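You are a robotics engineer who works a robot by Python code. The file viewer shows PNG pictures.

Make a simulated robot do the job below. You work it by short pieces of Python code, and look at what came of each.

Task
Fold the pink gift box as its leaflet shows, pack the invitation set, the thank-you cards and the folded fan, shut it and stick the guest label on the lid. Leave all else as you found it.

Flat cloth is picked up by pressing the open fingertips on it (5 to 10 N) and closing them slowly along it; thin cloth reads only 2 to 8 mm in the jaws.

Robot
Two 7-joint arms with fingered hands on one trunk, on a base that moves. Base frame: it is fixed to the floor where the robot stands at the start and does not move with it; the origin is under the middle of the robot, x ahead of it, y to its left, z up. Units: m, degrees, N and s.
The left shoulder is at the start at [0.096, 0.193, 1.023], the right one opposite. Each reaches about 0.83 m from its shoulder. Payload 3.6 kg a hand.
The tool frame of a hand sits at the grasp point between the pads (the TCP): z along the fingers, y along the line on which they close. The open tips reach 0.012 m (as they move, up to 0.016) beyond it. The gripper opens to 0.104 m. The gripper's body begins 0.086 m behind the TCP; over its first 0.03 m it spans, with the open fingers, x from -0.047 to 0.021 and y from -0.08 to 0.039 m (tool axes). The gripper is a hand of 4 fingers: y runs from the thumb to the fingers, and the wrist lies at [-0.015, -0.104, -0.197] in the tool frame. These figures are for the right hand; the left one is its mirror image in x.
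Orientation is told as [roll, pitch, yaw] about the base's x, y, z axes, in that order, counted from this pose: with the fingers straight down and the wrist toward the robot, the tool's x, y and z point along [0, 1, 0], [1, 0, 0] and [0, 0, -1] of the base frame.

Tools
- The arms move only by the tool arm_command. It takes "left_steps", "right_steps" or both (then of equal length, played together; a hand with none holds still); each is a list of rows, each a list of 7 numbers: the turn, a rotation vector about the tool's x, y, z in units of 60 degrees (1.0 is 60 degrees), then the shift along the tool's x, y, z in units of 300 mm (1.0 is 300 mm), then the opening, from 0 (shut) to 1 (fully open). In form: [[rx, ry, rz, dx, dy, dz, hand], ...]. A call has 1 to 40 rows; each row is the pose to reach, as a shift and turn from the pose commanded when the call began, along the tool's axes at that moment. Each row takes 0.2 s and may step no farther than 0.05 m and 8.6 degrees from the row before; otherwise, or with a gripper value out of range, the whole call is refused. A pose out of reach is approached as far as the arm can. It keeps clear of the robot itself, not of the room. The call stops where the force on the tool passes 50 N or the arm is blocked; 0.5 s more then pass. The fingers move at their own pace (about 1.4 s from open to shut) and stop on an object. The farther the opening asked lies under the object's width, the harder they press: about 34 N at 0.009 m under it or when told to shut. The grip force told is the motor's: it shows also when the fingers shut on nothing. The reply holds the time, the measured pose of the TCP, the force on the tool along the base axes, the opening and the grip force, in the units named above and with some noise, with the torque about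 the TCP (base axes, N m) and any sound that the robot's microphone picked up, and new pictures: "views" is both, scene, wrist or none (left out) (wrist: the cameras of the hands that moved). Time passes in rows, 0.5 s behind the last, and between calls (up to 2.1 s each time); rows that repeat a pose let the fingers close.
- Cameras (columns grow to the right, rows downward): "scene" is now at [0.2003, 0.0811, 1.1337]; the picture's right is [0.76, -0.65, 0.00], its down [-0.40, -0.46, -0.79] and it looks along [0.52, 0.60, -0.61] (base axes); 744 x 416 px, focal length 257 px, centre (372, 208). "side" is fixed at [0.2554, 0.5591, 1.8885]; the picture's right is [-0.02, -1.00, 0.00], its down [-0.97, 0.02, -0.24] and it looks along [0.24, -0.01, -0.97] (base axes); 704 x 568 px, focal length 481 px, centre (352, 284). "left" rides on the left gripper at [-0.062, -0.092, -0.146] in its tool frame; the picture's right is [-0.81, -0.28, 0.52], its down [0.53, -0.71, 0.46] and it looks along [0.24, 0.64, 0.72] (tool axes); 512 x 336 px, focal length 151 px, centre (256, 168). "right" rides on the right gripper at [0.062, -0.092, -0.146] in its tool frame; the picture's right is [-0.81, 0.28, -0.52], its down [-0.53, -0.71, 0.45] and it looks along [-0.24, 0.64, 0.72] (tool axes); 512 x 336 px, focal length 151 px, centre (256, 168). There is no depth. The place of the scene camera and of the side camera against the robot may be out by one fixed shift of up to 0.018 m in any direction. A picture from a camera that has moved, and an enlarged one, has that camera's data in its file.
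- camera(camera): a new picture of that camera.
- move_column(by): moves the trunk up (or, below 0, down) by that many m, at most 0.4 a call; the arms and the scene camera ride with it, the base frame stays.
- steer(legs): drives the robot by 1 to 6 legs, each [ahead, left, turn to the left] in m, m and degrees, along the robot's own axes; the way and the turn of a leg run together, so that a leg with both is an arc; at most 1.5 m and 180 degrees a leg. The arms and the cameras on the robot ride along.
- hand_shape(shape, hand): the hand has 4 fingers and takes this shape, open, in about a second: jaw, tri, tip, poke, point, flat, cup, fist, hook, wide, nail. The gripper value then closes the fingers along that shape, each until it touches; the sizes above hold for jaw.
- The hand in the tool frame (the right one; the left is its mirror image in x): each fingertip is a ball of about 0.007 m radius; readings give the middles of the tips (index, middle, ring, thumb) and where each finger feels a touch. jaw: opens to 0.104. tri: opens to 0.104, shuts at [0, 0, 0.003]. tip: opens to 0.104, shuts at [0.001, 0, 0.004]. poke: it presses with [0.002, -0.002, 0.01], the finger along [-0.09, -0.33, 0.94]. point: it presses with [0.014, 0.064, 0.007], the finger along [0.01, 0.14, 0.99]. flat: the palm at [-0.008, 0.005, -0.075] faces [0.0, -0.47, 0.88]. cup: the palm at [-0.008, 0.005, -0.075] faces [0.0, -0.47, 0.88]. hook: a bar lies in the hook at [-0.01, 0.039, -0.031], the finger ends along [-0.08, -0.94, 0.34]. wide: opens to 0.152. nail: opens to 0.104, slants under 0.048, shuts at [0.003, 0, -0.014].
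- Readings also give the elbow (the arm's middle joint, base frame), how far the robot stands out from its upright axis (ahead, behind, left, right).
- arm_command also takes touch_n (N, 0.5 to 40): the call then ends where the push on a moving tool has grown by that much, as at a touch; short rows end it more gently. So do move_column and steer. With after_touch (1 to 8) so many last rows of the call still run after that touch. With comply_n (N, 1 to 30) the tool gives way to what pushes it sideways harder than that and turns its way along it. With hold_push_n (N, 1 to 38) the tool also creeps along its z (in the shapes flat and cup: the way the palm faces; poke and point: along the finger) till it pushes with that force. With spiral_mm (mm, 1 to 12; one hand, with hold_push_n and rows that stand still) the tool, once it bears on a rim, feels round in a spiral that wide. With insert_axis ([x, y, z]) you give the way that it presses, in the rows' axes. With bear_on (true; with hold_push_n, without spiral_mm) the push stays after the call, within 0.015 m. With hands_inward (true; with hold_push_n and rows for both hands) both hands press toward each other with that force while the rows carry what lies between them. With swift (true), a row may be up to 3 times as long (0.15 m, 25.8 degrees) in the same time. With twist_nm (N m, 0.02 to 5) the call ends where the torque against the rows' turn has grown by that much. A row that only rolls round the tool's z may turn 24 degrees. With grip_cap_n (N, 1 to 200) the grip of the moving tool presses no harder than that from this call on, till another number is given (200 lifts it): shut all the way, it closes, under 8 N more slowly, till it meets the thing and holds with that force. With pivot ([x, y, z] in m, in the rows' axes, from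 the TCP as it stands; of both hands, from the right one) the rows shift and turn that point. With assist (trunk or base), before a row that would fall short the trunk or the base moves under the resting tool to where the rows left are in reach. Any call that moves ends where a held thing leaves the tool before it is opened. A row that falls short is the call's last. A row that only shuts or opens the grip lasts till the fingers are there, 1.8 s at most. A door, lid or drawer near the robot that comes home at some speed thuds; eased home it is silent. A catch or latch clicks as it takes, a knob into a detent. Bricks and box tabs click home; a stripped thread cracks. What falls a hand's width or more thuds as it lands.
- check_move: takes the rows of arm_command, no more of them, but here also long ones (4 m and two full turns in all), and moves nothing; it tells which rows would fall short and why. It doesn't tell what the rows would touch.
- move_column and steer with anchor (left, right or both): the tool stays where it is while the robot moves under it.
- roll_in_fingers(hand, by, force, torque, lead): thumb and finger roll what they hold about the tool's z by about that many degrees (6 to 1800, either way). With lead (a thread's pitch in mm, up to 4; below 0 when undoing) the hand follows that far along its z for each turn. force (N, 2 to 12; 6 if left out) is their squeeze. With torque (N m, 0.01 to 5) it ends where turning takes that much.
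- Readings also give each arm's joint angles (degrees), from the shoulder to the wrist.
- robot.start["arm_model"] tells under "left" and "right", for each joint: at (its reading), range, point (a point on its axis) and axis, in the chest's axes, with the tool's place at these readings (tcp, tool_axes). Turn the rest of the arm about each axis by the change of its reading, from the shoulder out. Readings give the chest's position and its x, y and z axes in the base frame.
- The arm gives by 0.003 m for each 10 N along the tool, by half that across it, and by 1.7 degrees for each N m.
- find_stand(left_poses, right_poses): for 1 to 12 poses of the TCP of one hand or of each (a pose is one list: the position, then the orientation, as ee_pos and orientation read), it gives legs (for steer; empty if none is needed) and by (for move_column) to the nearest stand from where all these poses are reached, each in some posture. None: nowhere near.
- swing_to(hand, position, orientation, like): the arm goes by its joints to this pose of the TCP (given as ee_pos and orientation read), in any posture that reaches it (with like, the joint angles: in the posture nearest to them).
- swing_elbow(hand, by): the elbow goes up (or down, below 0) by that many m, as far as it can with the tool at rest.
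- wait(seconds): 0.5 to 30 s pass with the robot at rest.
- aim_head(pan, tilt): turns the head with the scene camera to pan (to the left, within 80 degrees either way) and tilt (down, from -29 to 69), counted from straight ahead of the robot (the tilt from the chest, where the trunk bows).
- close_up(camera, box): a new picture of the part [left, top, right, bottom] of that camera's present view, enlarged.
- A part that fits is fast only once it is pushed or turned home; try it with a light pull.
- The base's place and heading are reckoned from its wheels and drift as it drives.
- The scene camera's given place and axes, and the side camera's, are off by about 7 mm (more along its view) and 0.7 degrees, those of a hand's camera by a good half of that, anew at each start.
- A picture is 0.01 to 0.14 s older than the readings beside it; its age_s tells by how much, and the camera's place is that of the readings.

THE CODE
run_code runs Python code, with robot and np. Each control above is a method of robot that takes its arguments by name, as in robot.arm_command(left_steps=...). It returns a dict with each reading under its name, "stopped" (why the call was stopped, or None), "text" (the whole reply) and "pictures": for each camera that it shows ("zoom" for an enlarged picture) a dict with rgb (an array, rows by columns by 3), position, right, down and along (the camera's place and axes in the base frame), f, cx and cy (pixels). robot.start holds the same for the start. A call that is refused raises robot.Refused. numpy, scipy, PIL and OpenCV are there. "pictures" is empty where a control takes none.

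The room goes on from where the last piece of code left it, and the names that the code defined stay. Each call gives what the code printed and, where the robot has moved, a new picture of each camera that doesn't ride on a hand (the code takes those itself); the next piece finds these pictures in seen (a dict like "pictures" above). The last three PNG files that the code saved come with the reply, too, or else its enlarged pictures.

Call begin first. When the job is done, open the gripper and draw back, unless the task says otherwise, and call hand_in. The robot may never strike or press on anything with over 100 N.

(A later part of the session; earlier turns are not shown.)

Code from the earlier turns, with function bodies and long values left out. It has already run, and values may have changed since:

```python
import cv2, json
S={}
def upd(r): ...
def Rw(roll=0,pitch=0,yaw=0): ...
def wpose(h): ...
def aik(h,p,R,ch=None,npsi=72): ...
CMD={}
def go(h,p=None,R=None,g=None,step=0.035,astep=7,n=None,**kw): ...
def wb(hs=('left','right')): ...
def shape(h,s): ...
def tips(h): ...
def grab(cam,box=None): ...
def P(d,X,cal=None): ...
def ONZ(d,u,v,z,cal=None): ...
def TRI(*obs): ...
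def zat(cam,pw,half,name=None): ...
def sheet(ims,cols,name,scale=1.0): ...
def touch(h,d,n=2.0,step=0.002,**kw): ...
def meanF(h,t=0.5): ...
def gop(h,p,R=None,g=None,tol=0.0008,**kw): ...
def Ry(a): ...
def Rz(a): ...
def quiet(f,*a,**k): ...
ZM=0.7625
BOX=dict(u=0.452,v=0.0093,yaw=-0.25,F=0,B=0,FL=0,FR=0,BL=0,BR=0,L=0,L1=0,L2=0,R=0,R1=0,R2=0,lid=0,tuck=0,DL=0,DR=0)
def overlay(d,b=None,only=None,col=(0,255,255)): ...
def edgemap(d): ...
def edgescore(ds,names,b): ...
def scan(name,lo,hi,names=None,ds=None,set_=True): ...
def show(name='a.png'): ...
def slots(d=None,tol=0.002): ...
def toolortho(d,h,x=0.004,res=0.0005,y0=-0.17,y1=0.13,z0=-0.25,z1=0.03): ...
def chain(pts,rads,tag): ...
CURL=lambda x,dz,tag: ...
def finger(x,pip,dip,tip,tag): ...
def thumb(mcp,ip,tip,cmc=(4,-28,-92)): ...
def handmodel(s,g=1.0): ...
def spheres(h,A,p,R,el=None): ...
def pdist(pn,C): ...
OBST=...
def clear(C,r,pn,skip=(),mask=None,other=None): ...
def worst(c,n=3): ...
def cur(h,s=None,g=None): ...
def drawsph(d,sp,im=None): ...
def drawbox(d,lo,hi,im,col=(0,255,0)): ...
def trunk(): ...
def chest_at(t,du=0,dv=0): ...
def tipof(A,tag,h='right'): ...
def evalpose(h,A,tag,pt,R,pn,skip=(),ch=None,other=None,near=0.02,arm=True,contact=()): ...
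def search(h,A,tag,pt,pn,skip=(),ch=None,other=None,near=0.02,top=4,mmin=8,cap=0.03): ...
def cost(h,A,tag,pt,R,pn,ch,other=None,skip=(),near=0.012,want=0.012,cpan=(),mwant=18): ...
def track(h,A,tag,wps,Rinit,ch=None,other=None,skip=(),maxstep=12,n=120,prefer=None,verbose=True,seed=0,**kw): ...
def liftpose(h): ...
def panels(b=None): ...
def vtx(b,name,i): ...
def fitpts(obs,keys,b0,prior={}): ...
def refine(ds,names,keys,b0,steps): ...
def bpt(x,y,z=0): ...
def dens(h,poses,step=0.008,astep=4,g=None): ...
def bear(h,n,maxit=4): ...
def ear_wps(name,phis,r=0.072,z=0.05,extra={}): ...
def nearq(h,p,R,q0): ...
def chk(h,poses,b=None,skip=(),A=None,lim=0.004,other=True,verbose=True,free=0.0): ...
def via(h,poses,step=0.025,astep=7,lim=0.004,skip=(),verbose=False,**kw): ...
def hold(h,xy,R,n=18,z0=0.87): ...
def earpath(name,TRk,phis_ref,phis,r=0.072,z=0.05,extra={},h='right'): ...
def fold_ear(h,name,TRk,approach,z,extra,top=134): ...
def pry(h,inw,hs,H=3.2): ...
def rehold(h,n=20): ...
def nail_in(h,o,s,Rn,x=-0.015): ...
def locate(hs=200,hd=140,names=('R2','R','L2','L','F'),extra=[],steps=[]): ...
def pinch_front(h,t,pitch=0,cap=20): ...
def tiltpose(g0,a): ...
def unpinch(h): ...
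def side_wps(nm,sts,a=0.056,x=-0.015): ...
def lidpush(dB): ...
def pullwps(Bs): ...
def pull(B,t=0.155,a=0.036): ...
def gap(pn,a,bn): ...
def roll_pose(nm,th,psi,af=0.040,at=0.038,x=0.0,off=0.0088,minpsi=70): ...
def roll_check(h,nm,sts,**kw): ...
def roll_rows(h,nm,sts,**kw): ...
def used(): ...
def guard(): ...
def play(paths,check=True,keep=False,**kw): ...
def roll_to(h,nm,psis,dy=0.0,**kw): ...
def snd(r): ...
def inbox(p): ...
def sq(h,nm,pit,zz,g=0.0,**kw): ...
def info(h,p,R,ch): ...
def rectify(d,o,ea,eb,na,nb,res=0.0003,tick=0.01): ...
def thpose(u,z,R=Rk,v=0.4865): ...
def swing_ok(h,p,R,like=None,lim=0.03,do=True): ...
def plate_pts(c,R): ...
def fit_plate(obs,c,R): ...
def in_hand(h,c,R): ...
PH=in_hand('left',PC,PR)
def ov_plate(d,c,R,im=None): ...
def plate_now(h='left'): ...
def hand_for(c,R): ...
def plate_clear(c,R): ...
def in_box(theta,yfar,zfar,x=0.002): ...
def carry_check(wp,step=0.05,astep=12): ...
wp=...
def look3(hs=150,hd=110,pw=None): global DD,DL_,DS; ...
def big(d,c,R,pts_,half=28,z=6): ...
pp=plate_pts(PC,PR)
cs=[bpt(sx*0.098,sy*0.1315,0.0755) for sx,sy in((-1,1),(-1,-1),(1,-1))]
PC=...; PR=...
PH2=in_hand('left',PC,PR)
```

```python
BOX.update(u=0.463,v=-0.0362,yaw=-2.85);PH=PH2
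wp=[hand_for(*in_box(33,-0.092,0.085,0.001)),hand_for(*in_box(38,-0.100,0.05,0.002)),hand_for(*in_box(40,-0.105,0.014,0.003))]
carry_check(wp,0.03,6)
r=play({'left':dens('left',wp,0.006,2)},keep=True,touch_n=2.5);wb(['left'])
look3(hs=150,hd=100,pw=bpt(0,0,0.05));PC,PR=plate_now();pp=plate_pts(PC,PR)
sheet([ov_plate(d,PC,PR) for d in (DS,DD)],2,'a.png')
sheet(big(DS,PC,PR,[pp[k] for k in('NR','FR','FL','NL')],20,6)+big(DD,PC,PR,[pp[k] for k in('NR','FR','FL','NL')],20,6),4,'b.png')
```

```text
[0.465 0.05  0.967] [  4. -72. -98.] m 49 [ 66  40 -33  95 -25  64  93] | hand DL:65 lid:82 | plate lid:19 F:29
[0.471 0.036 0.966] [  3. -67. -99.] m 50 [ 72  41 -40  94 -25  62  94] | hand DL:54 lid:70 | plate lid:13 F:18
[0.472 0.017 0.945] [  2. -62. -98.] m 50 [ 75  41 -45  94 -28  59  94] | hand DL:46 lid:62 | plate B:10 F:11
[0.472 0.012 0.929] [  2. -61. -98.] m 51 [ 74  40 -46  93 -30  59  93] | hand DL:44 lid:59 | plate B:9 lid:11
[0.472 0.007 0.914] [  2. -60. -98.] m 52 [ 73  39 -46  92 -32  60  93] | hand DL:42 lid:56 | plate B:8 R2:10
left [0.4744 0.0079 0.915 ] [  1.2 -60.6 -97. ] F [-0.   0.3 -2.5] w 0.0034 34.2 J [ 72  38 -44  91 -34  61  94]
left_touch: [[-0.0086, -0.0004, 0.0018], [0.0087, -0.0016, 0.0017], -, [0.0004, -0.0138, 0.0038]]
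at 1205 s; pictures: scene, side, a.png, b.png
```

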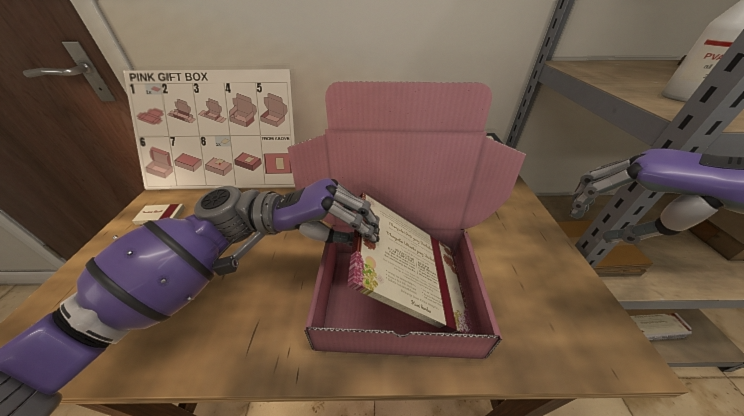

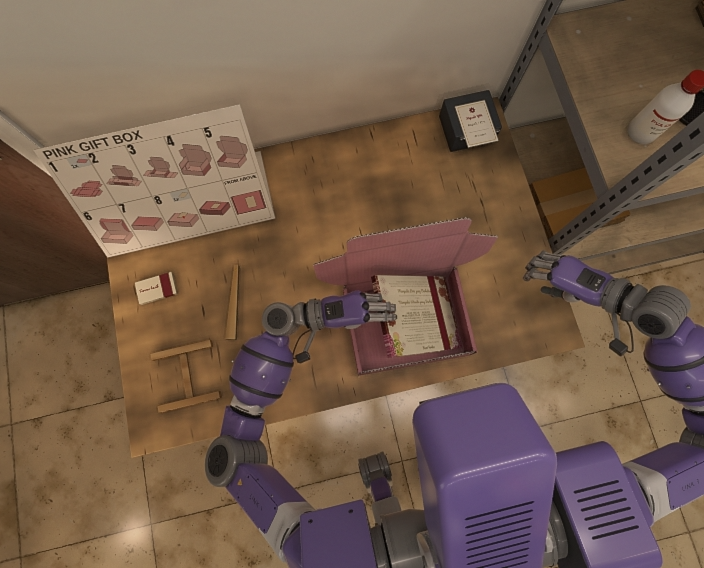

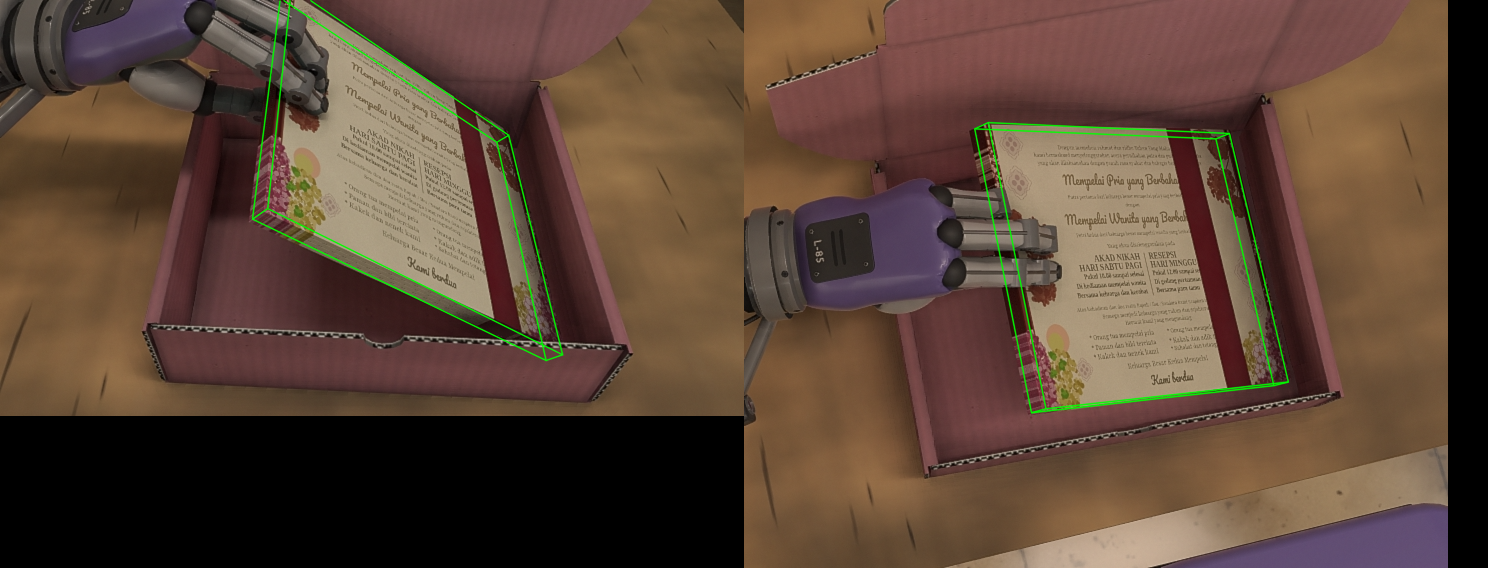

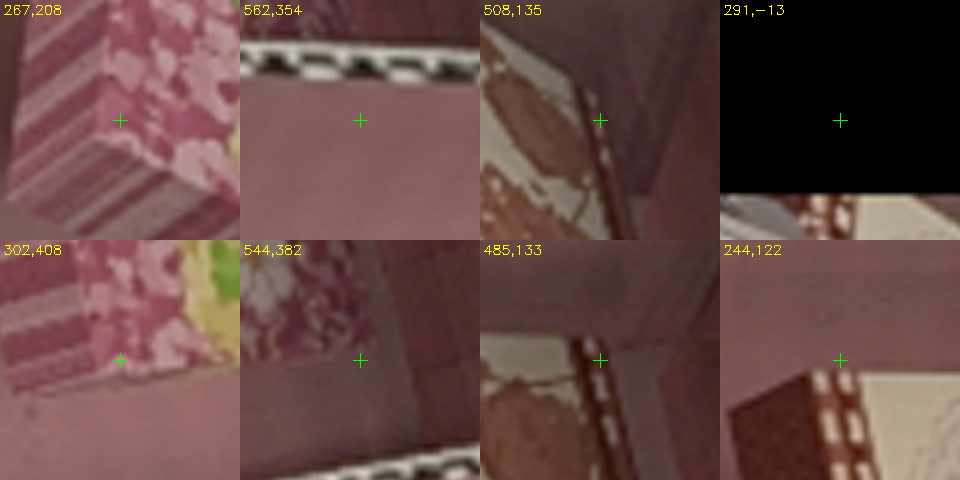

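```python
PC,PR=fit_plate([(DS,'NR',(262.8,211)),(DS,'nr',(248.3,220.8)),(DS,'FL',(507,130.3)),(DD,'NR',(298.3,410)),(DD,'nr',(284,413.3)),(DD,'FR',(546,379.5)),(DD,'FL',(485.5,129.3)),(DD,'NL',(239.3,123.7))],PC,PR)
PH=in_hand('left',PC,PR);print({k:inbox(v) for k,v in plate_pts(PC,PR).items()});print([(PR.T@(t-PC)).round(4) for t in tips('left')])
ph_,Rh_=hand_for(*in_box(39,-0.1105,0.006,0.0025))
gop('left',ph_,Rh_,step=0.004,astep=2);print(meanF('left'))
for i in range(8):
    pa,Ra=CMD['left'];go('left',pa+[0,0,-0.002],Ra,n=2,keep=True);F=meanF('left',0.5);print(i,F.round(2),S['left_moment'],inbox(plate_pts(*plate_now())['fr']))
    if F[2]>-1.7: break
look3(hs=150,hd=100,pw=bpt(0,0,0.05));PC,PR=plate_now();pp=plate_pts(PC,PR)
sheet([ov_plate(d,PC,PR) for d in (DS,DD)],2,'a.png')
```

```text
plate [ 0.4675 -0.0578  0.8571] [  0.2  38.7 -92.4] [ 0. -1.  0.  0.  2.  0. -0.  0. -0.  1. -1. -1. -0.  0. -0.  0.]
{'NL': array([0.0899, 0.063 , 0.1697]), 'NR': array([-0.0801,  0.0619,  0.1693]), 'FR': array([-0.0787, -0.1132,  0.0288]), 'FL': array([ 0.0913, -0.1122,  0.0293]), 'nl': array([0.0898, 0.0705, 0.1604]), 'nr': array([-0.0802,  0.0694,  0.1599]), 'fr': array([-0.0787, -0.1057,  0.0195]), 'fl': array([ 0.0913, -0.1046,  0.0199])}
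[array([-0.0861, -0.0051,  0.0067]), array([-0.0844,  0.0129,  0.0064]), array([-0.1501,  0.0327, -0.0099]), array([-0.0836,  0.0046, -0.0134])]
[-0.535   0.0329 -2.31  ]
0 [-0.2   0.18 -2.01] [0.17, 0.02, 0.01] [-0.0818 -0.11    0.0069]
1 [ 0.09 -0.13 -2.22] [0.19, 0.04, 0.01] [-0.0818 -0.1098  0.0043]
2 [-0.09  0.08 -2.23] [0.14, -0.03, 0.02] [-0.081  -0.1104  0.003 ]
3 [-0.01  0.18 -2.25] [0.11, -0.01, -0.03] [-0.0816 -0.11    0.0004]
4 [ 0.3   0.7  -1.67] [0.12, -0.01, -0.02] [-0.0803 -0.1095 -0.0023]
at 1213 s; pictures: scene, side, a.png
```

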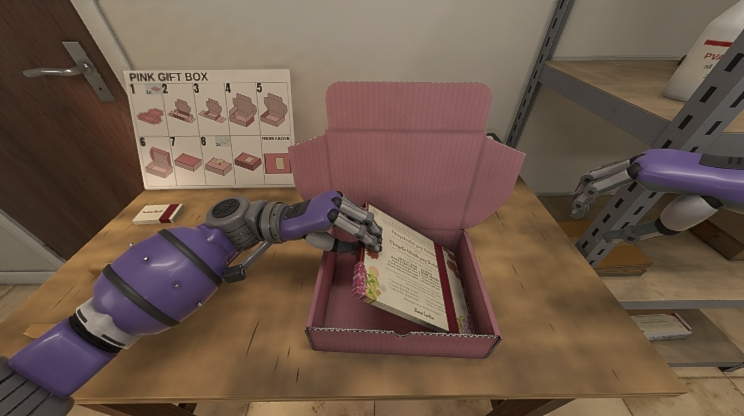

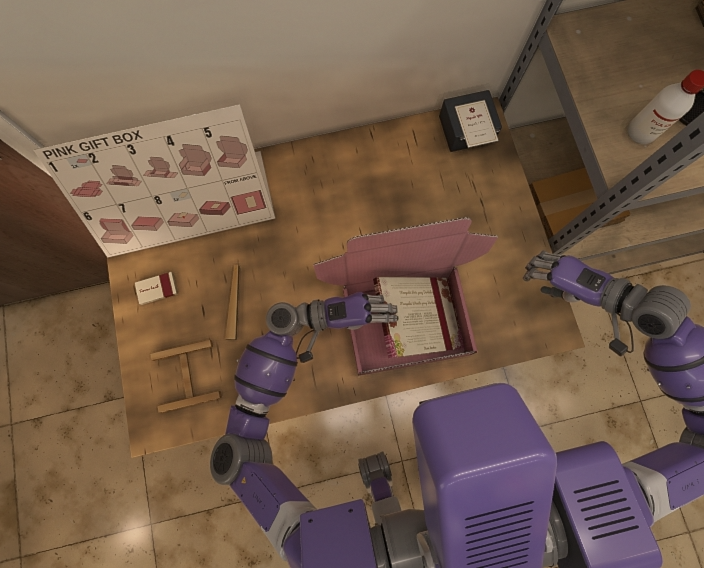

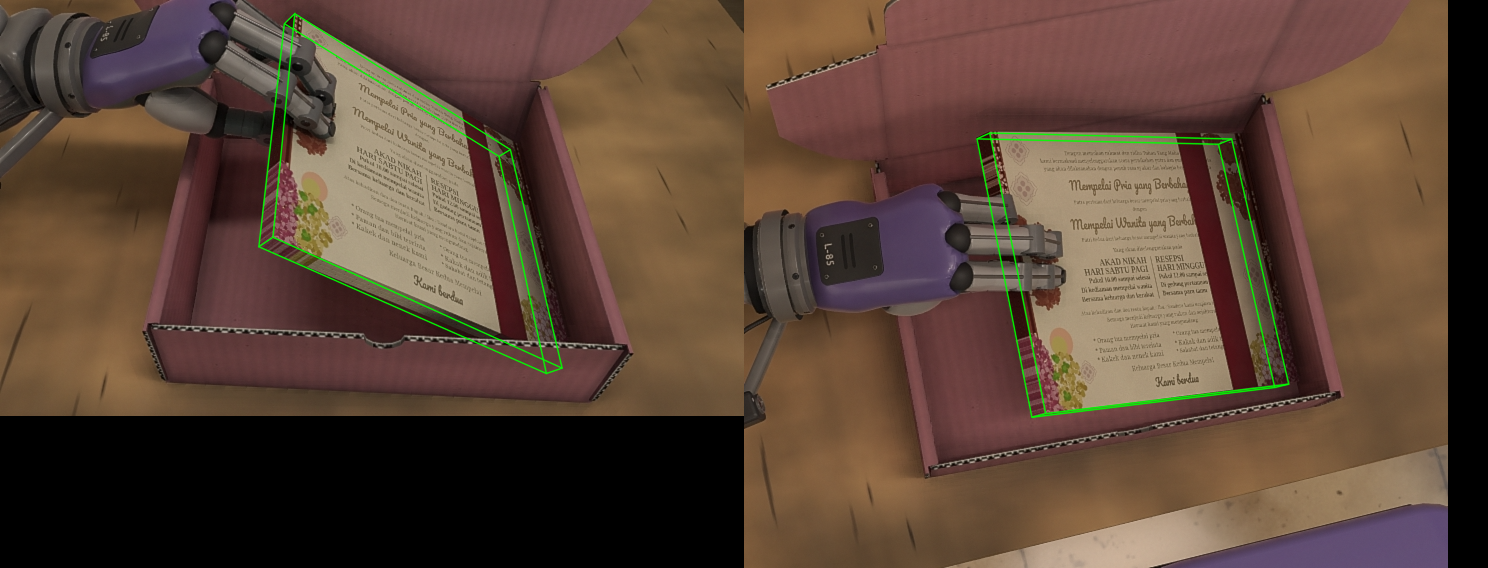

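```python
def bright(im,g=0.55): return (255*(im/255.)**g).astype(np.uint8)
def boxortho(d,z,x0,x1,y0,y1,res=0.00025,g=0.55):
    X,Y=np.meshgrid(np.arange(x1,x0,-res),np.arange(y1,y0,-res),indexing='ij');Rb=Rz(BOX['yaw'])
    Wp=np.stack([X,Y,np.full_like(X,z)],-1)@Rb.T+[BOX['u'],BOX['v'],ZM];q=P(d,Wp).astype(np.float32)
    im=bright(cv2.remap(d['rgb'],q[...,0],q[...,1],cv2.INTER_CUBIC),g)
    for y in np.arange(np.ceil(y0/0.005)*0.005,y1,0.005):
        k=int(round((y1-y)/res));b=round(y/0.005)%4==0;cv2.line(im,(k,0),(k,12 if b else 6),(0,255,0),1)
        if b: cv2.putText(im,'%d'%round(y*1000),(k-14,24),0,0.4,(0,255,0),1)
    for x in np.arange(np.ceil(x0/0.005)*0.005,x1,0.005):
        k=int(round((x1-x)/res));b=round(x/0.005)%4==0;cv2.line(im,(0,k),(12 if b else 6,k),(0,255,0),1)
        if b: cv2.putText(im,'%d'%round(x*1000),(14,k+4),0,0.4,(0,255,0),1)
    return im
def faredge(z=0.011):
    d=zat('side',bpt(0,-0.11,0.0),59);e=zat('scene',bpt(0.03,-0.11,0.0),62)
    sheet([boxortho(d,z,-0.105,0.105,-0.14,-0.07,0.0003),boxortho(e,z,-0.105,0.105,-0.14,-0.07,0.0003),boxortho(d,0.0015,-0.105,0.105,-0.14,-0.07,0.0003)],3,'a.png')
faredge()
```

```text
at 1213 s; pictures: a.png
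```

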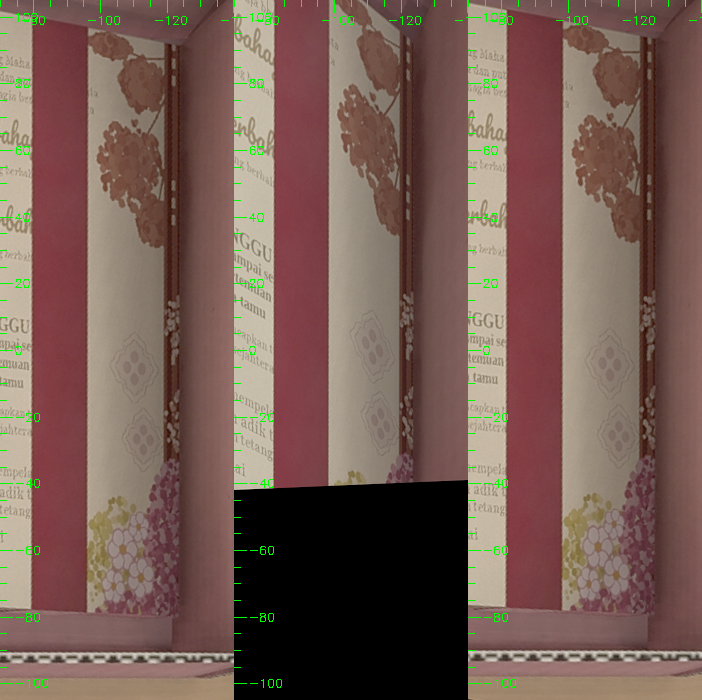

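```python
def grip_pt(theta,yfar,x=0.003):
    R=Rz(BOX['yaw']-90)@Ry(theta);return bpt(x,yfar,0.0015)+R@np.array([-0.1968,0.0042,0.0025])
def tipmid(): 
    t=np.array(S['left_fingertips']);return ((t[0]+t[1])/2+t[3])/2
pa,Ra=CMD['left'];tm=tipmid();print(tm,inbox(wpose('left')[0]+wpose('left')[1]@tm),inbox(grip_pt(37.5,-0.116,0.0065)),inbox(grip_pt(38.5,-0.116,0.0065)))
wp=[(grip_pt(th,yf,0.0045)-Ra@tm,Ra) for th,yf in ((37.5,-0.112),(35,-0.111),(32,-0.1105),(29,-0.1105))]
carry_check(wp,0.03,6)
r=play({'left':dens('left',wp,0.003,2)},keep=True,touch_n=5);wb(['left']);print(meanF('left'))
faredge(0.012)
```

```text
[-0.0001 -0.0077  0.002 ] [0.0087 0.0425 0.1228] [0.0107 0.0386 0.1233] [0.0107 0.0365 0.126 ]
[0.474 0.004 0.893] [  1. -60. -97.] m 54 [ 72  37 -47  89 -33  61  91] | hand DL:37 lid:50 | plate table:-1 base:1
[0.474 0.01  0.887] [  1. -60. -97.] m 53 [ 72  38 -47  88 -32  62  89] | hand DL:38 L1:45 | plate table:-8 base:0
[0.474 0.016 0.878] [  1. -60. -97.] m 51 [ 71  38 -47  87 -31  64  88] | hand L1:35 L2:36 | plate table:-16 base:0
[0.475 0.022 0.869] [  1. -60. -97.] m 50 [ 71  38 -48  85 -30  65  86] | hand L1:25 L2:26 | plate table:-25 base:0
left [0.4756 0.0219 0.87  ] [  1.3 -60.8 -97.5] F [ 0.7  0.7 -1.7] w 0.0027 33.9 J [ 69  37 -44  85 -33  67  88]
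left_touch: [[-0.0088, -0.0034, 0.0018], [0.0093, -0.0024, 0.0018], -, [0.0009, -0.0152, 0.003]]
[ 0.183   0.1858 -1.04  ]
at 1217 s; pictures: scene, side, a.png
```

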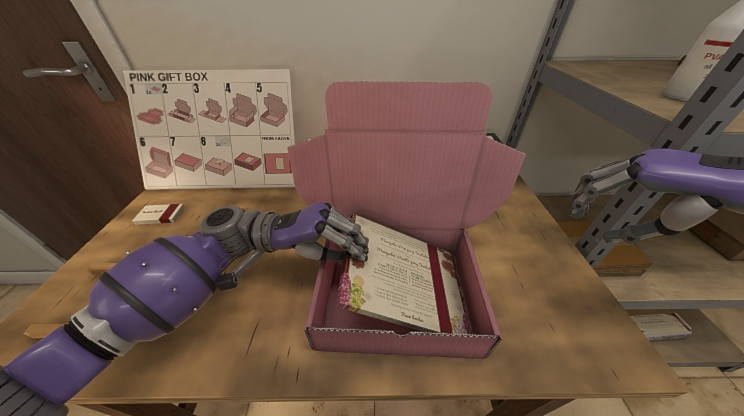

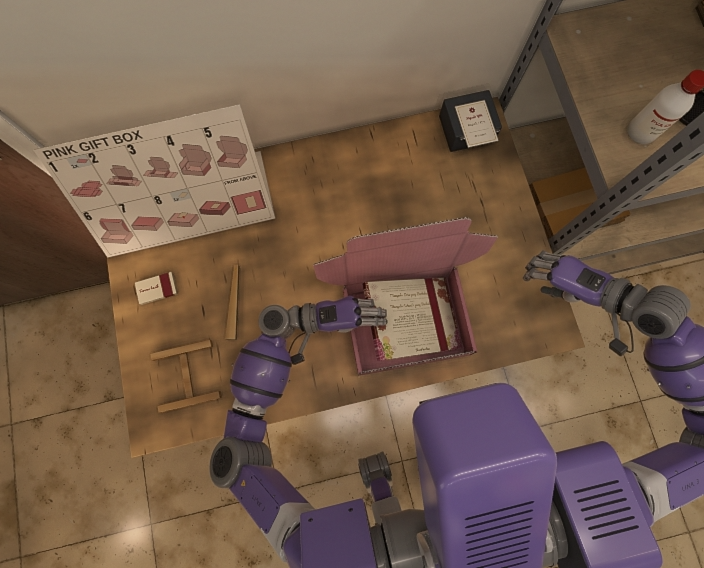

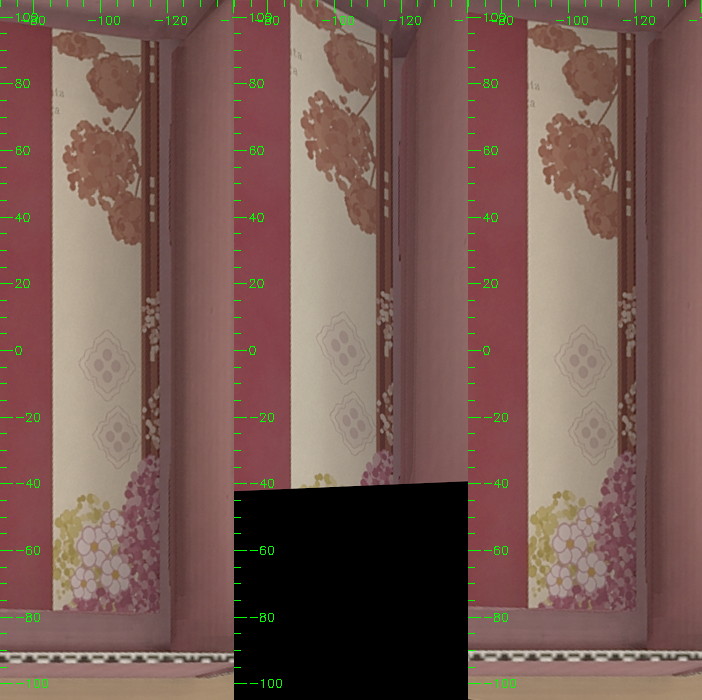

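```python
pa,Ra=CMD['left'];T0=wpose('left')[0]+wpose('left')[1]@np.array(S['left_fingertips'][3]);print(inbox(T0))
play({'left':[(pa+Ra@np.array([0,0.002*k,0]),Ra,0.38) for k in (0,1,3,4,4,4)]},keep=True);wb(['left']);tho=np.array(S['left_fingertips'][3]);print(tho,inbox(tips('left')[3]),meanF('left'))
xT=inbox(tips('left')[3])[0]
def thb(y,z,al): 
    R=Rw(0,al-90,BOX['yaw']-90);return bpt(xT,y,z)-R@tho,R
def thumb2d(y,z,al):
    p,R=thb(y,z,al);out=[]
    for nm,c,r in (('tip',tho,0.007),('IP',tho+[0,-0.0075,-0.0213],0.0095),('MCP',tho+[0,-0.013,-0.053],0.0115)):
        out.append((inbox(p+R@c)[1:],r))
    d=9
    for (a,ra),(b,rb) in zip(out,out[1:]):
        for t in np.linspace(0,1,12):
            q=a+(b-a)*t;d=min(d,np.linalg.norm(q-[np.clip(q[0],0.1225,0.1322),min(q[1],0.0755)])-(ra+(rb-ra)*t))
    return round(d*1000,1)
for y,z,al in ((0.078,0.085,36),(0.088,0.078,44),(0.096,0.074,50),(0.103,0.074,55),(0.108,0.078,57),(0.114,0.085,57)): print(y,z,al,thumb2d(y,z,al))
faredge(0.012)
```

```text
[0.0099 0.066  0.0889]
left [0.4747 0.0184 0.8766] [  1.1 -60.5 -97.7] F [ 0.1 -0.2 -1.2] w 0.0417 0.0 J [ 70  36 -44  86 -34  66  89]
left_touch: [-, -, -, [0.0005, -0.0232, 0.0032]]
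[-0.0001 -0.0299  0.0028] [0.01   0.0674 0.0867] [ 0.1495  0.1725 -1.26  ]
0.078 0.085 36 14.0
0.088 0.078 44 7.9
0.096 0.074 50 2.8
0.103 0.074 55 1.2
0.108 0.078 57 2.7
0.114 0.085 57 5.5
at 1220 s; pictures: scene, side, a.png
```

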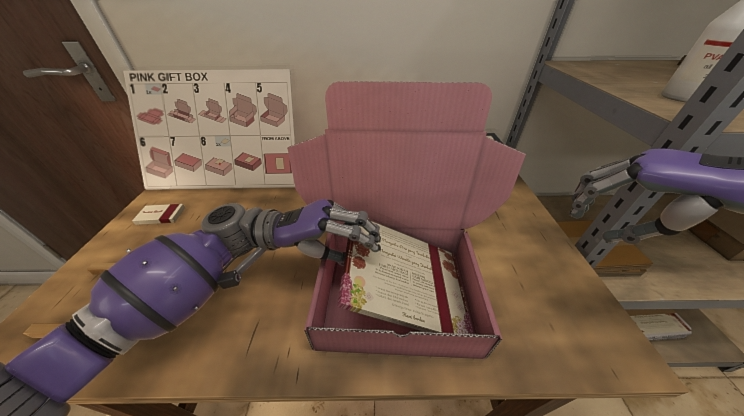

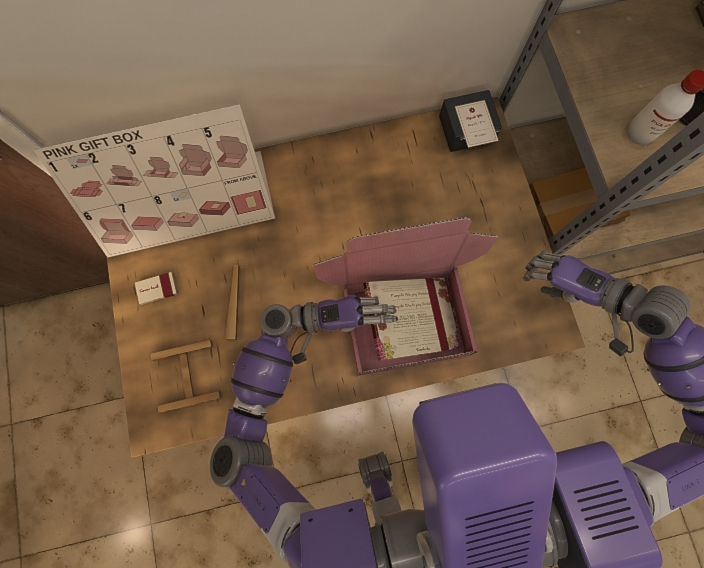

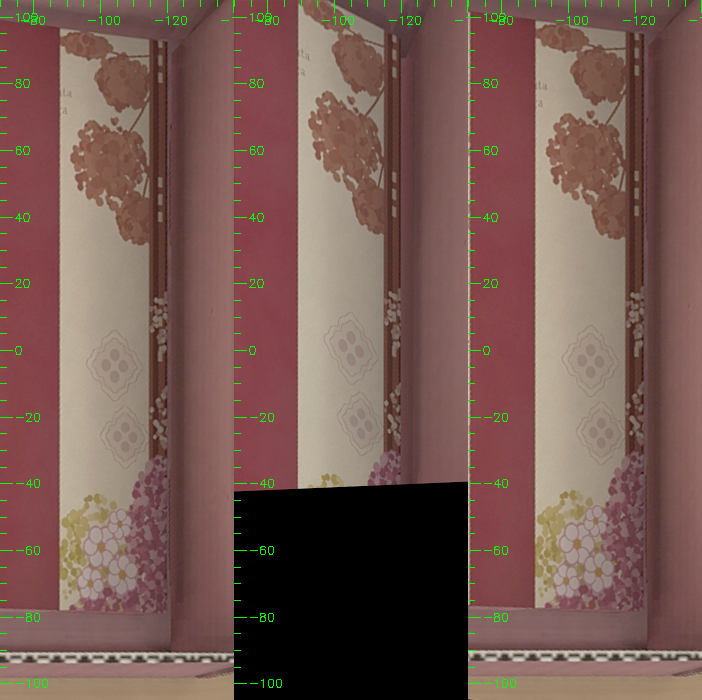

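```python
r=play({'left':dens('left',[thb(0.078,0.085,36)],0.003,2)},keep=True,touch_n=4);wb(['left']);print(inbox(tips('left')[3]),meanF('left'))
faredge(0.012)
```

```text
left [0.4762 0.0264 0.8735] [  0.  -54.4 -93.4] F [-0.3  1.2 -1.1] w 0.0422 0.1 J [ 71  41 -46  91 -37  60  94]
left_touch: [-, -, -, [0.0003, -0.0243, 0.0022]]
[0.0105 0.078  0.0842] [-0.264  -0.0866 -1.25  ]
at 1222 s; pictures: scene, side, a.png
```

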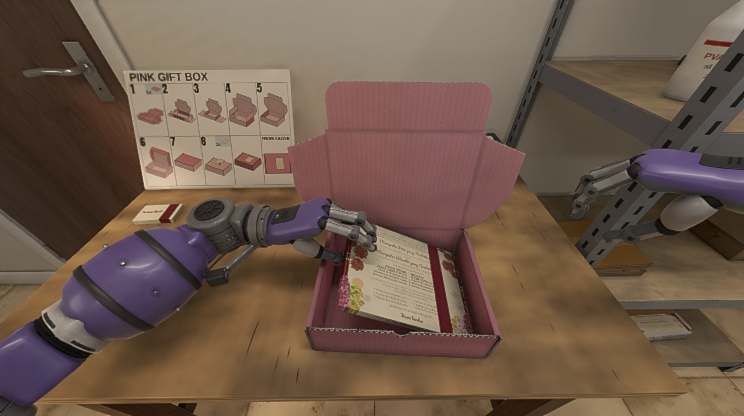

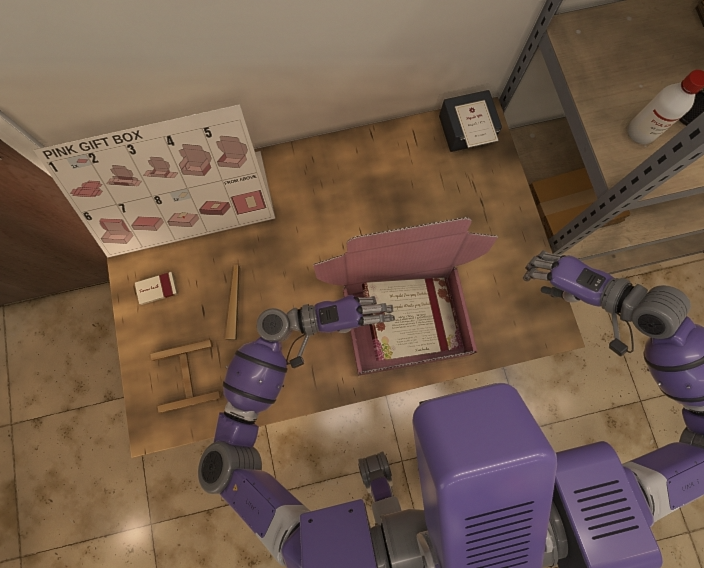

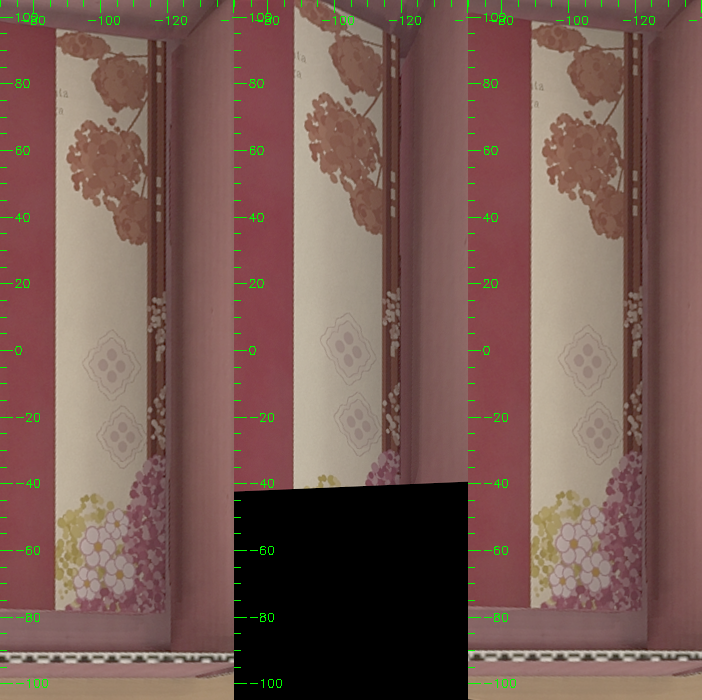

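```python
pa,Ra=CMD['left']
def regrip(h,pa,Ra,ga,gb,n=4,**kw):
    gs_=np.linspace(ga,gb,n+1)[1:];rows=[]
    for g in gs_: rows+= [(pa+Ra@np.array([0,0.052*(g-ga),0]),Ra,float(g))]*2
    return play({h:rows},keep=True,**kw)
regrip('left',pa,Ra,0.38,0.06,n=5,grip_cap_n=12);wb(['left']);print(inbox(tips('left')[3]))
pa,Ra=CMD['left'];ey=Rz(BOX['yaw'])[:,1]
go('left',pa+ey*0.006,Ra,step=0.002,keep=True);wb(['left'])
pa,Ra=CMD['left'];regrip('left',pa,Ra,0.06,0.38,n=5,grip_cap_n=200);wb(['left']);print(inbox(tips('left')[3]),meanF('left'))
faredge(0.0125)
```

```text
left [0.4785 0.0368 0.8605] [ -0.1 -54.5 -93.3] F [-1.   0.4  0. ] w 0.0113 12.1 J [ 69  41 -44  89 -38  62  92]
left_touch: [[-0.0081, 0.0063, 0.0057], [0.0076, 0.0054, 0.0036], -, [-0.0012, -0.0072, 0.001]]
[0.0107 0.0794 0.0859]
left [0.4784 0.0409 0.8591] [  0.  -54.5 -93.4] F [-1.1 -0.3  0. ] w 0.011 11.8 J [ 69  41 -44  88 -37  63  92]
left_touch: [[-0.0084, 0.006, 0.0048], [0.0078, 0.006, 0.0043], -, [-0.0009, -0.0068, 0.0007]]
left [0.478  0.0323 0.8727] [  0.  -54.3 -93.4] F [-0.  -0.6 -0.8] w 0.0417 0.0 J [ 70  41 -44  90 -38  61  94]
left_touch: [-, -, -, [-0.0006, -0.0236, 0.0006]]
[0.012  0.0853 0.0854] [-0.1851  0.0908 -1.51  ]
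at 1228 s; pictures: scene, side, a.png
```

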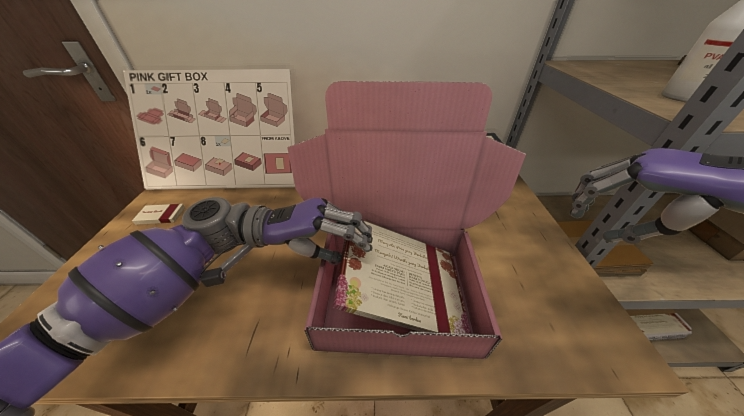

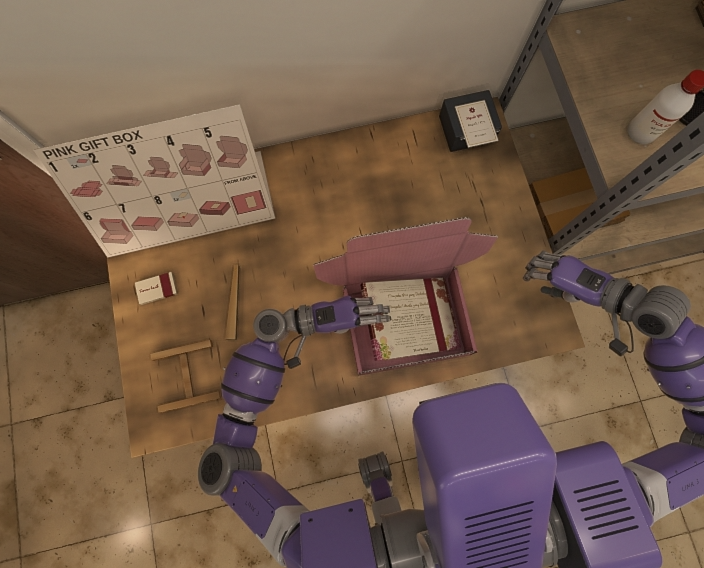

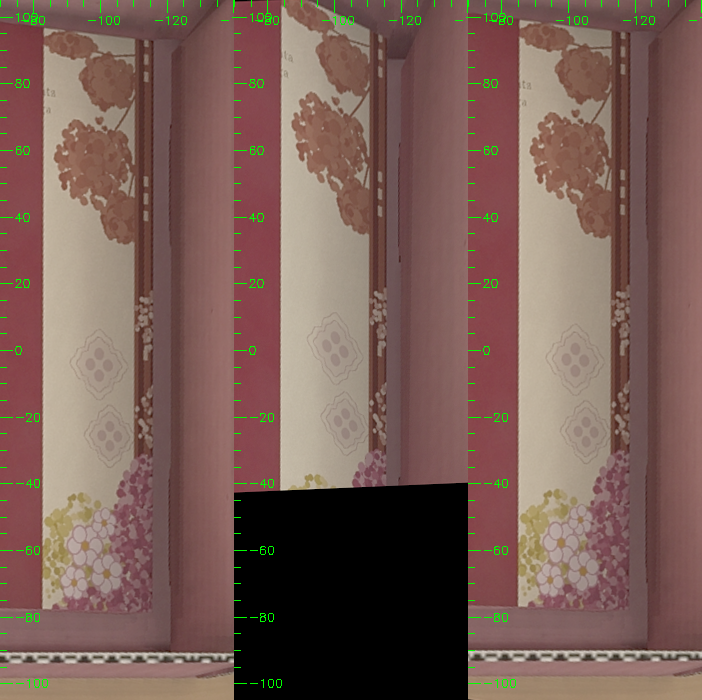

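```python
xT=0.009;tho=np.array(S['left_fingertips'][3])
for y,z,al in ((0.092,0.079,45),(0.098,0.076,51),(0.103,0.0755,55),(0.107,0.078,57),(0.111,0.082,57),(0.116,0.088,57)):
    r=play({'left':dens('left',[thb(y,z,al)],0.002,2)},keep=True,touch_n=4);F=meanF('left',0.5);print((y,z,al),thumb2d(y,z,al),inbox(tips('left')[3]),F.round(1),S['left_touch'][3],snd(r))
    if S['left_touch'][3] is None and F[2]>-0.5: break
pa,Ra=CMD['left'];go('left',pa+[0,0.01,0.04],Ra,step=0.01);go('left',pa+[0,0.08,0.06],Ra,step=0.02)
d=zat('side',bpt(0,0,0.0),80);e=zat('scene',bpt(0.0,0,0.0),150)
sheet([boxortho(d,0.0135,-0.11,0.11,-0.14,0.14,0.0004),boxortho(e,0.0135,-0.11,0.11,-0.14,0.14,0.0004)],2,'a.png')
```

```text
(0.092, 0.079, 45) 7.2 [0.0107 0.0917 0.0784] [ 0.1  0.1 -1.2] [-0.0002, -0.023, -0.0029] []
(0.098, 0.076, 51) 3.9 [0.0108 0.1001 0.0747] [ 0.1  0.4 -1.2] [0.0, -0.0242, -0.0034] []
(0.103, 0.0755, 55) 2.5 [0.0098 0.1033 0.0756] [-0.4  0.5 -0.9] [-0.0002, -0.0215, -0.0005] []
(0.107, 0.078, 57) 3.2 [0.0095 0.1083 0.0764] [ 0.1  0.1 -0.1] [-0.0002, -0.0215, -0.0005] []
(0.111, 0.082, 57) 4.5 [0.008  0.1127 0.0813] [ 0.1 -0.1 -0.2] [-0.0002, -0.0215, -0.0005] []
(0.116, 0.088, 57) 7.1 [0.0108 0.1161 0.0863] [-0.3 -0.  -0.2] [-0.0002, -0.0215, -0.0005] []
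at 1240 s; pictures: scene, side, a.png
```

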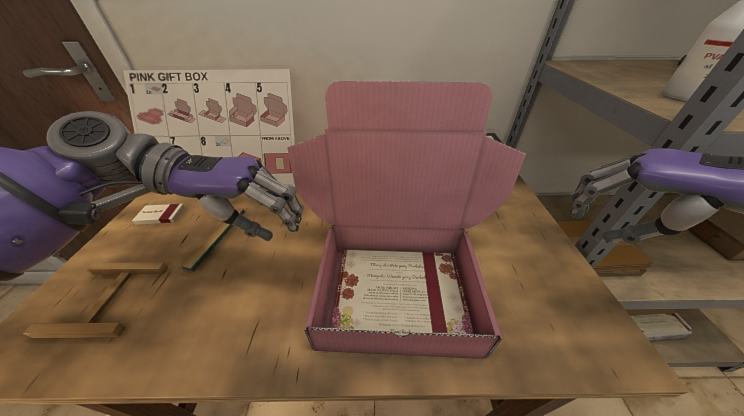

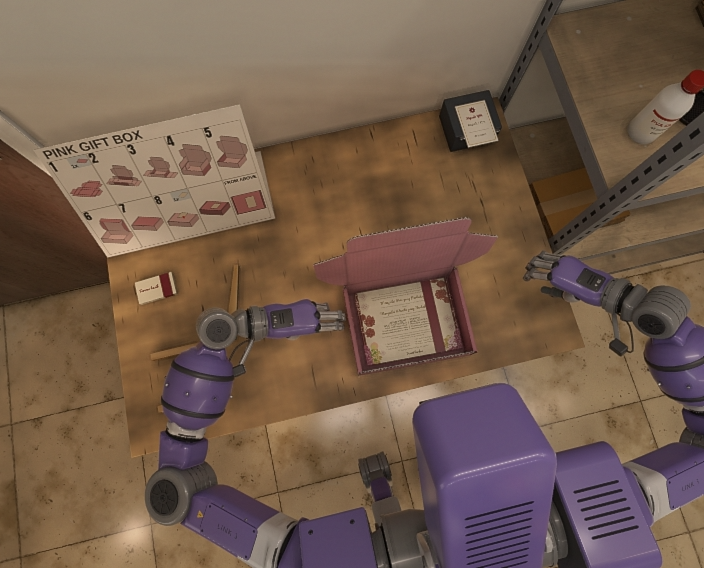

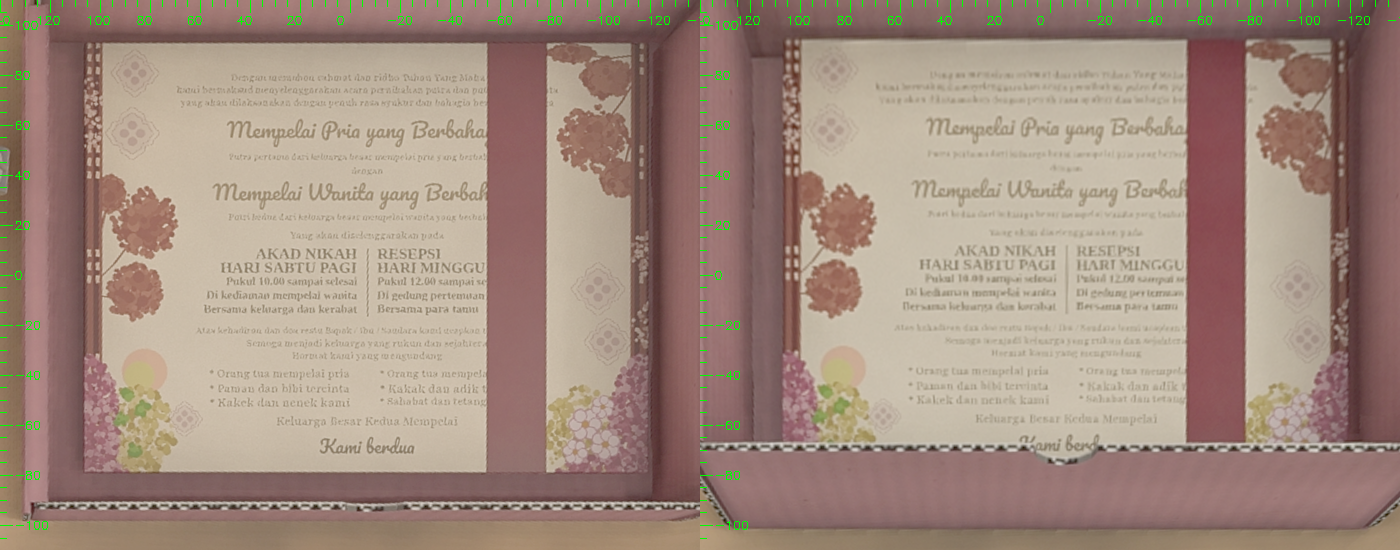

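```python
OBST['rack']=((0.385,0.41,0.7),(0.54,0.565,0.779));OBST.pop('bat1');OBST.pop('bat2')
shape('left','jaw');go('left',g=0.0,n=8)
Rh=Rw(0,0,-35);ph=bpt(0.004,-0.012,0)
via('left',[(np.array([0.46,0.10,0.93]),Rw(0,-10,-50)),(np.r_[ph[:2],0.90],Rh),(np.r_[ph[:2],0.798],Rh)],verbose=True)
quiet(touch,'left',[0,0,-0.02],n=2,step=0.001);bear('left',12);wb(['left'])
pa,Ra=CMD['left'];ey=Rz(BOX['yaw'])[:,1]
for k in (0.003,0.006,0.008):
    go('left',pa+ey*k,Ra,step=0.001,keep=True);print(meanF('left').round(1),inbox(wpose('left')[0]))
d=zat('side',bpt(0,0,0.0),80);e=zat('scene',bpt(0.0,0,0.0),150)
sheet([boxortho(d,0.0135,-0.11,0.11,-0.14,0.14,0.0004),boxortho(e,0.0135,-0.11,0.11,-0.14,0.14,0.0004)],2,'a.png')
```

```text
clear base:23 table:26 L:26
CHECK: left hand would fall short: row 8, 9, 10, 11, 12, 13, 14, 15, 16, 17, 18, 19 (row 8: joint 6, 7 at its end (1 is at the shoulder); short by 0.008 m and 1.0 degrees; another posture of the arm reaches the last pose; with assist the robot looks for a place from which the rows are in reach)
left fingertips at the last pose, as now bent (base frame): [[0.431, 0.42, 0.794], [0.434, 0.437, 0.795], [0.444, 0.452, 0.798], [0.432, 0.428, 0.798]]
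Traceback (most recent call last):
  File "code159", line 4, in <module>
    via('left',[(np.array([0.46,0.10,0.93]),Rw(0,-10,-50)),(np.r_[ph[:2],0.90],Rh),(np.r_[ph[:2],0.798],Rh)],verbose=True)
    ~~~^^^^^^^^^^^^^^^^^^^^^^^^^^^^^^^^^^^^^^^^^^^^^^^^^^^^^^^^^^^^^^^^^^^^^^^^^^^^^^^^^^^^^^^^^^^^^^^^^^^^^^^^^^^^^^^^^^^
  File "code63", line 16, in via
    path=dens(h,poses,step,astep);chk(h,path,lim=lim,skip=skip,verbose=verbose);return play({h:path},**kw)
                                                                                       ~~~~^^^^^^^^^^^^^^^
  File "code106", line 11, in play
    guard(); return _play0(paths,check=check,keep=keep,**kw)
                    ~~~~~~^^^^^^^^^^^^^^^^^^^^^^^^^^^^^^^^^^
  File "code16", line 31, in play
    if 'fall short' in t: print('CHECK:',t); raise RuntimeError('would fall short')
                                             ^^^^^^^^^^^^^^^^^^^^^^^^^^^^^^^^^^^^^^
RuntimeError: would fall short
at 1247 s; pictures: scene, side
```

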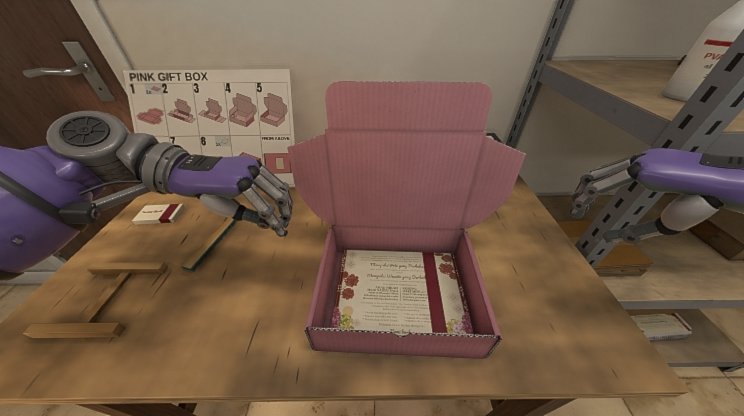

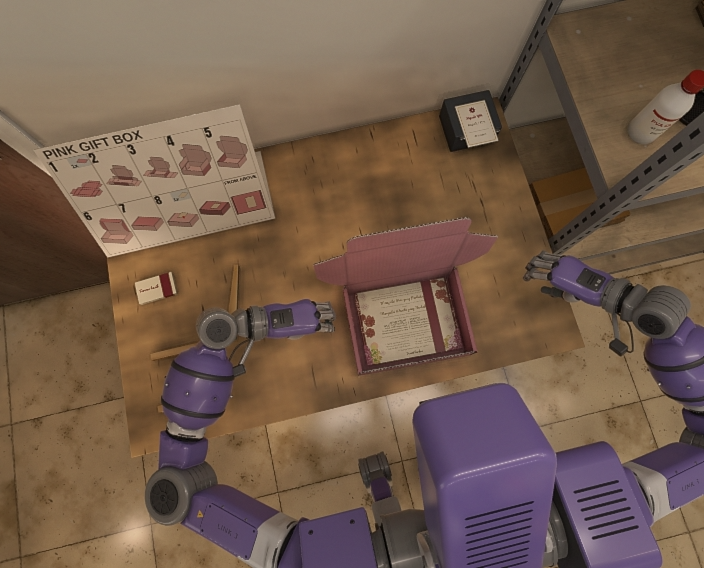

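```python
via('left',[(np.array([0.44,0.20,0.98]),Rw(0,-35,-75))]);wb(['left'])
pt=np.array([0.45,0.2,0.97]);Rt=Rw(0,-12,-50)
Q,m,el=aik('left',pt,Rt);ok=(Q[:,5]<0)&(Q[:,1]<110)&(Q[:,1]>8)&(Q[:,4]>-30);i=np.argmax(np.where(ok,m,-99));print(Q[i].round(),m[i])
swing_ok('left',pt,Rt,like=Q[i],lim=0.025)
```

```text
left [0.4385 0.1964 0.9796] [  0.  -35.1 -74.9] F [ 0.3 -0.6  0. ] w 0.0001 34.0 J [ 75  84 -39 114 -31  51 112]
[ 64.  43.   5. 128.  81. -97.  -5.] 15.899330372740849
swing [ 64.  43.   5. 128.  81. -97.  -5.] DL:64 lid:102 tuck:108 table:111
left [0.4502 0.1991 0.9688] [  0.1 -12.2 -49.9] F [ 0.3  0.3 -0.4] w 0.0001 33.9 J [ 71  72 -19 128  93 -65  -3]
at 1252 s; pictures: scene, side
```

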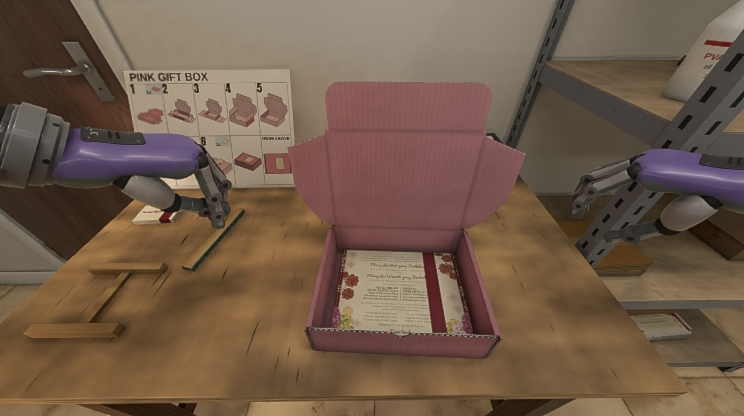

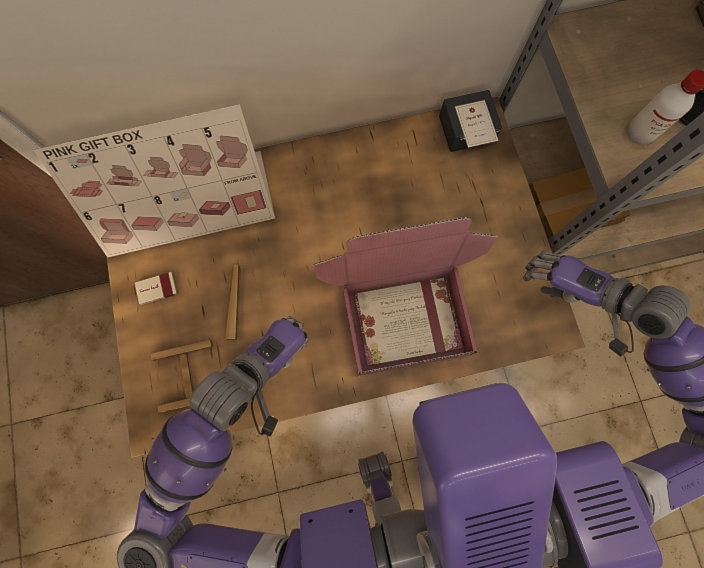

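```python
Rh=Rw(0,-3,-50);ph=bpt(0.004,-0.010,0)
via('left',[(np.array([0.46,0.08,0.91]),Rw(0,-10,-55)),(np.r_[ph[:2],0.88],Rh),(np.r_[ph[:2],0.798],Rh)],verbose=True)
quiet(touch,'left',[0,0,-0.02],n=2,step=0.001);bear('left',12);wb(['left'])
pa,Ra=CMD['left'];ey=Rz(BOX['yaw'])[:,1]
for k in (0.003,0.006,0.008):
    go('left',pa+ey*k,Ra,step=0.001,keep=True);print(meanF('left').round(1),inbox(wpose('left')[0]))
def plan_view():
    d=zat('side',bpt(0,0,0.0),80);e=zat('scene',bpt(0.0,0,0.0),150)
    sheet([boxortho(d,0.0135,-0.11,0.11,-0.14,0.14,0.0004),boxortho(e,0.0135,-0.11,0.11,-0.14,0.14,0.0004)],2,'a.png')
plan_view()
```

```text
clear base:23 table:26 F:27
bear [-0.3 -0.3 10.8] [ 0.4657 -0.0466  0.7829]
left [ 0.4657 -0.0466  0.7829] [ -0.3  -3.2 -50.4] F [ 0.4 -0.1 10. ] w 0.0001 33.9 J [ 78  25 -60 115  40 -73  21]
left_touch: [[-0.0046, -0.0063, 0.0051], -, [0.027, 0.0032, 0.0062], -]
[-0.2 -2.7  9.2] [ 0.003  -0.0077  0.0207]
[ 0.1 -2.8  8.7] [ 0.0026 -0.0039  0.0211]
[ 0.2 -3.2 10.6] [ 0.0023 -0.0043  0.0201]
at 1271 s; pictures: scene, side, a.png
```

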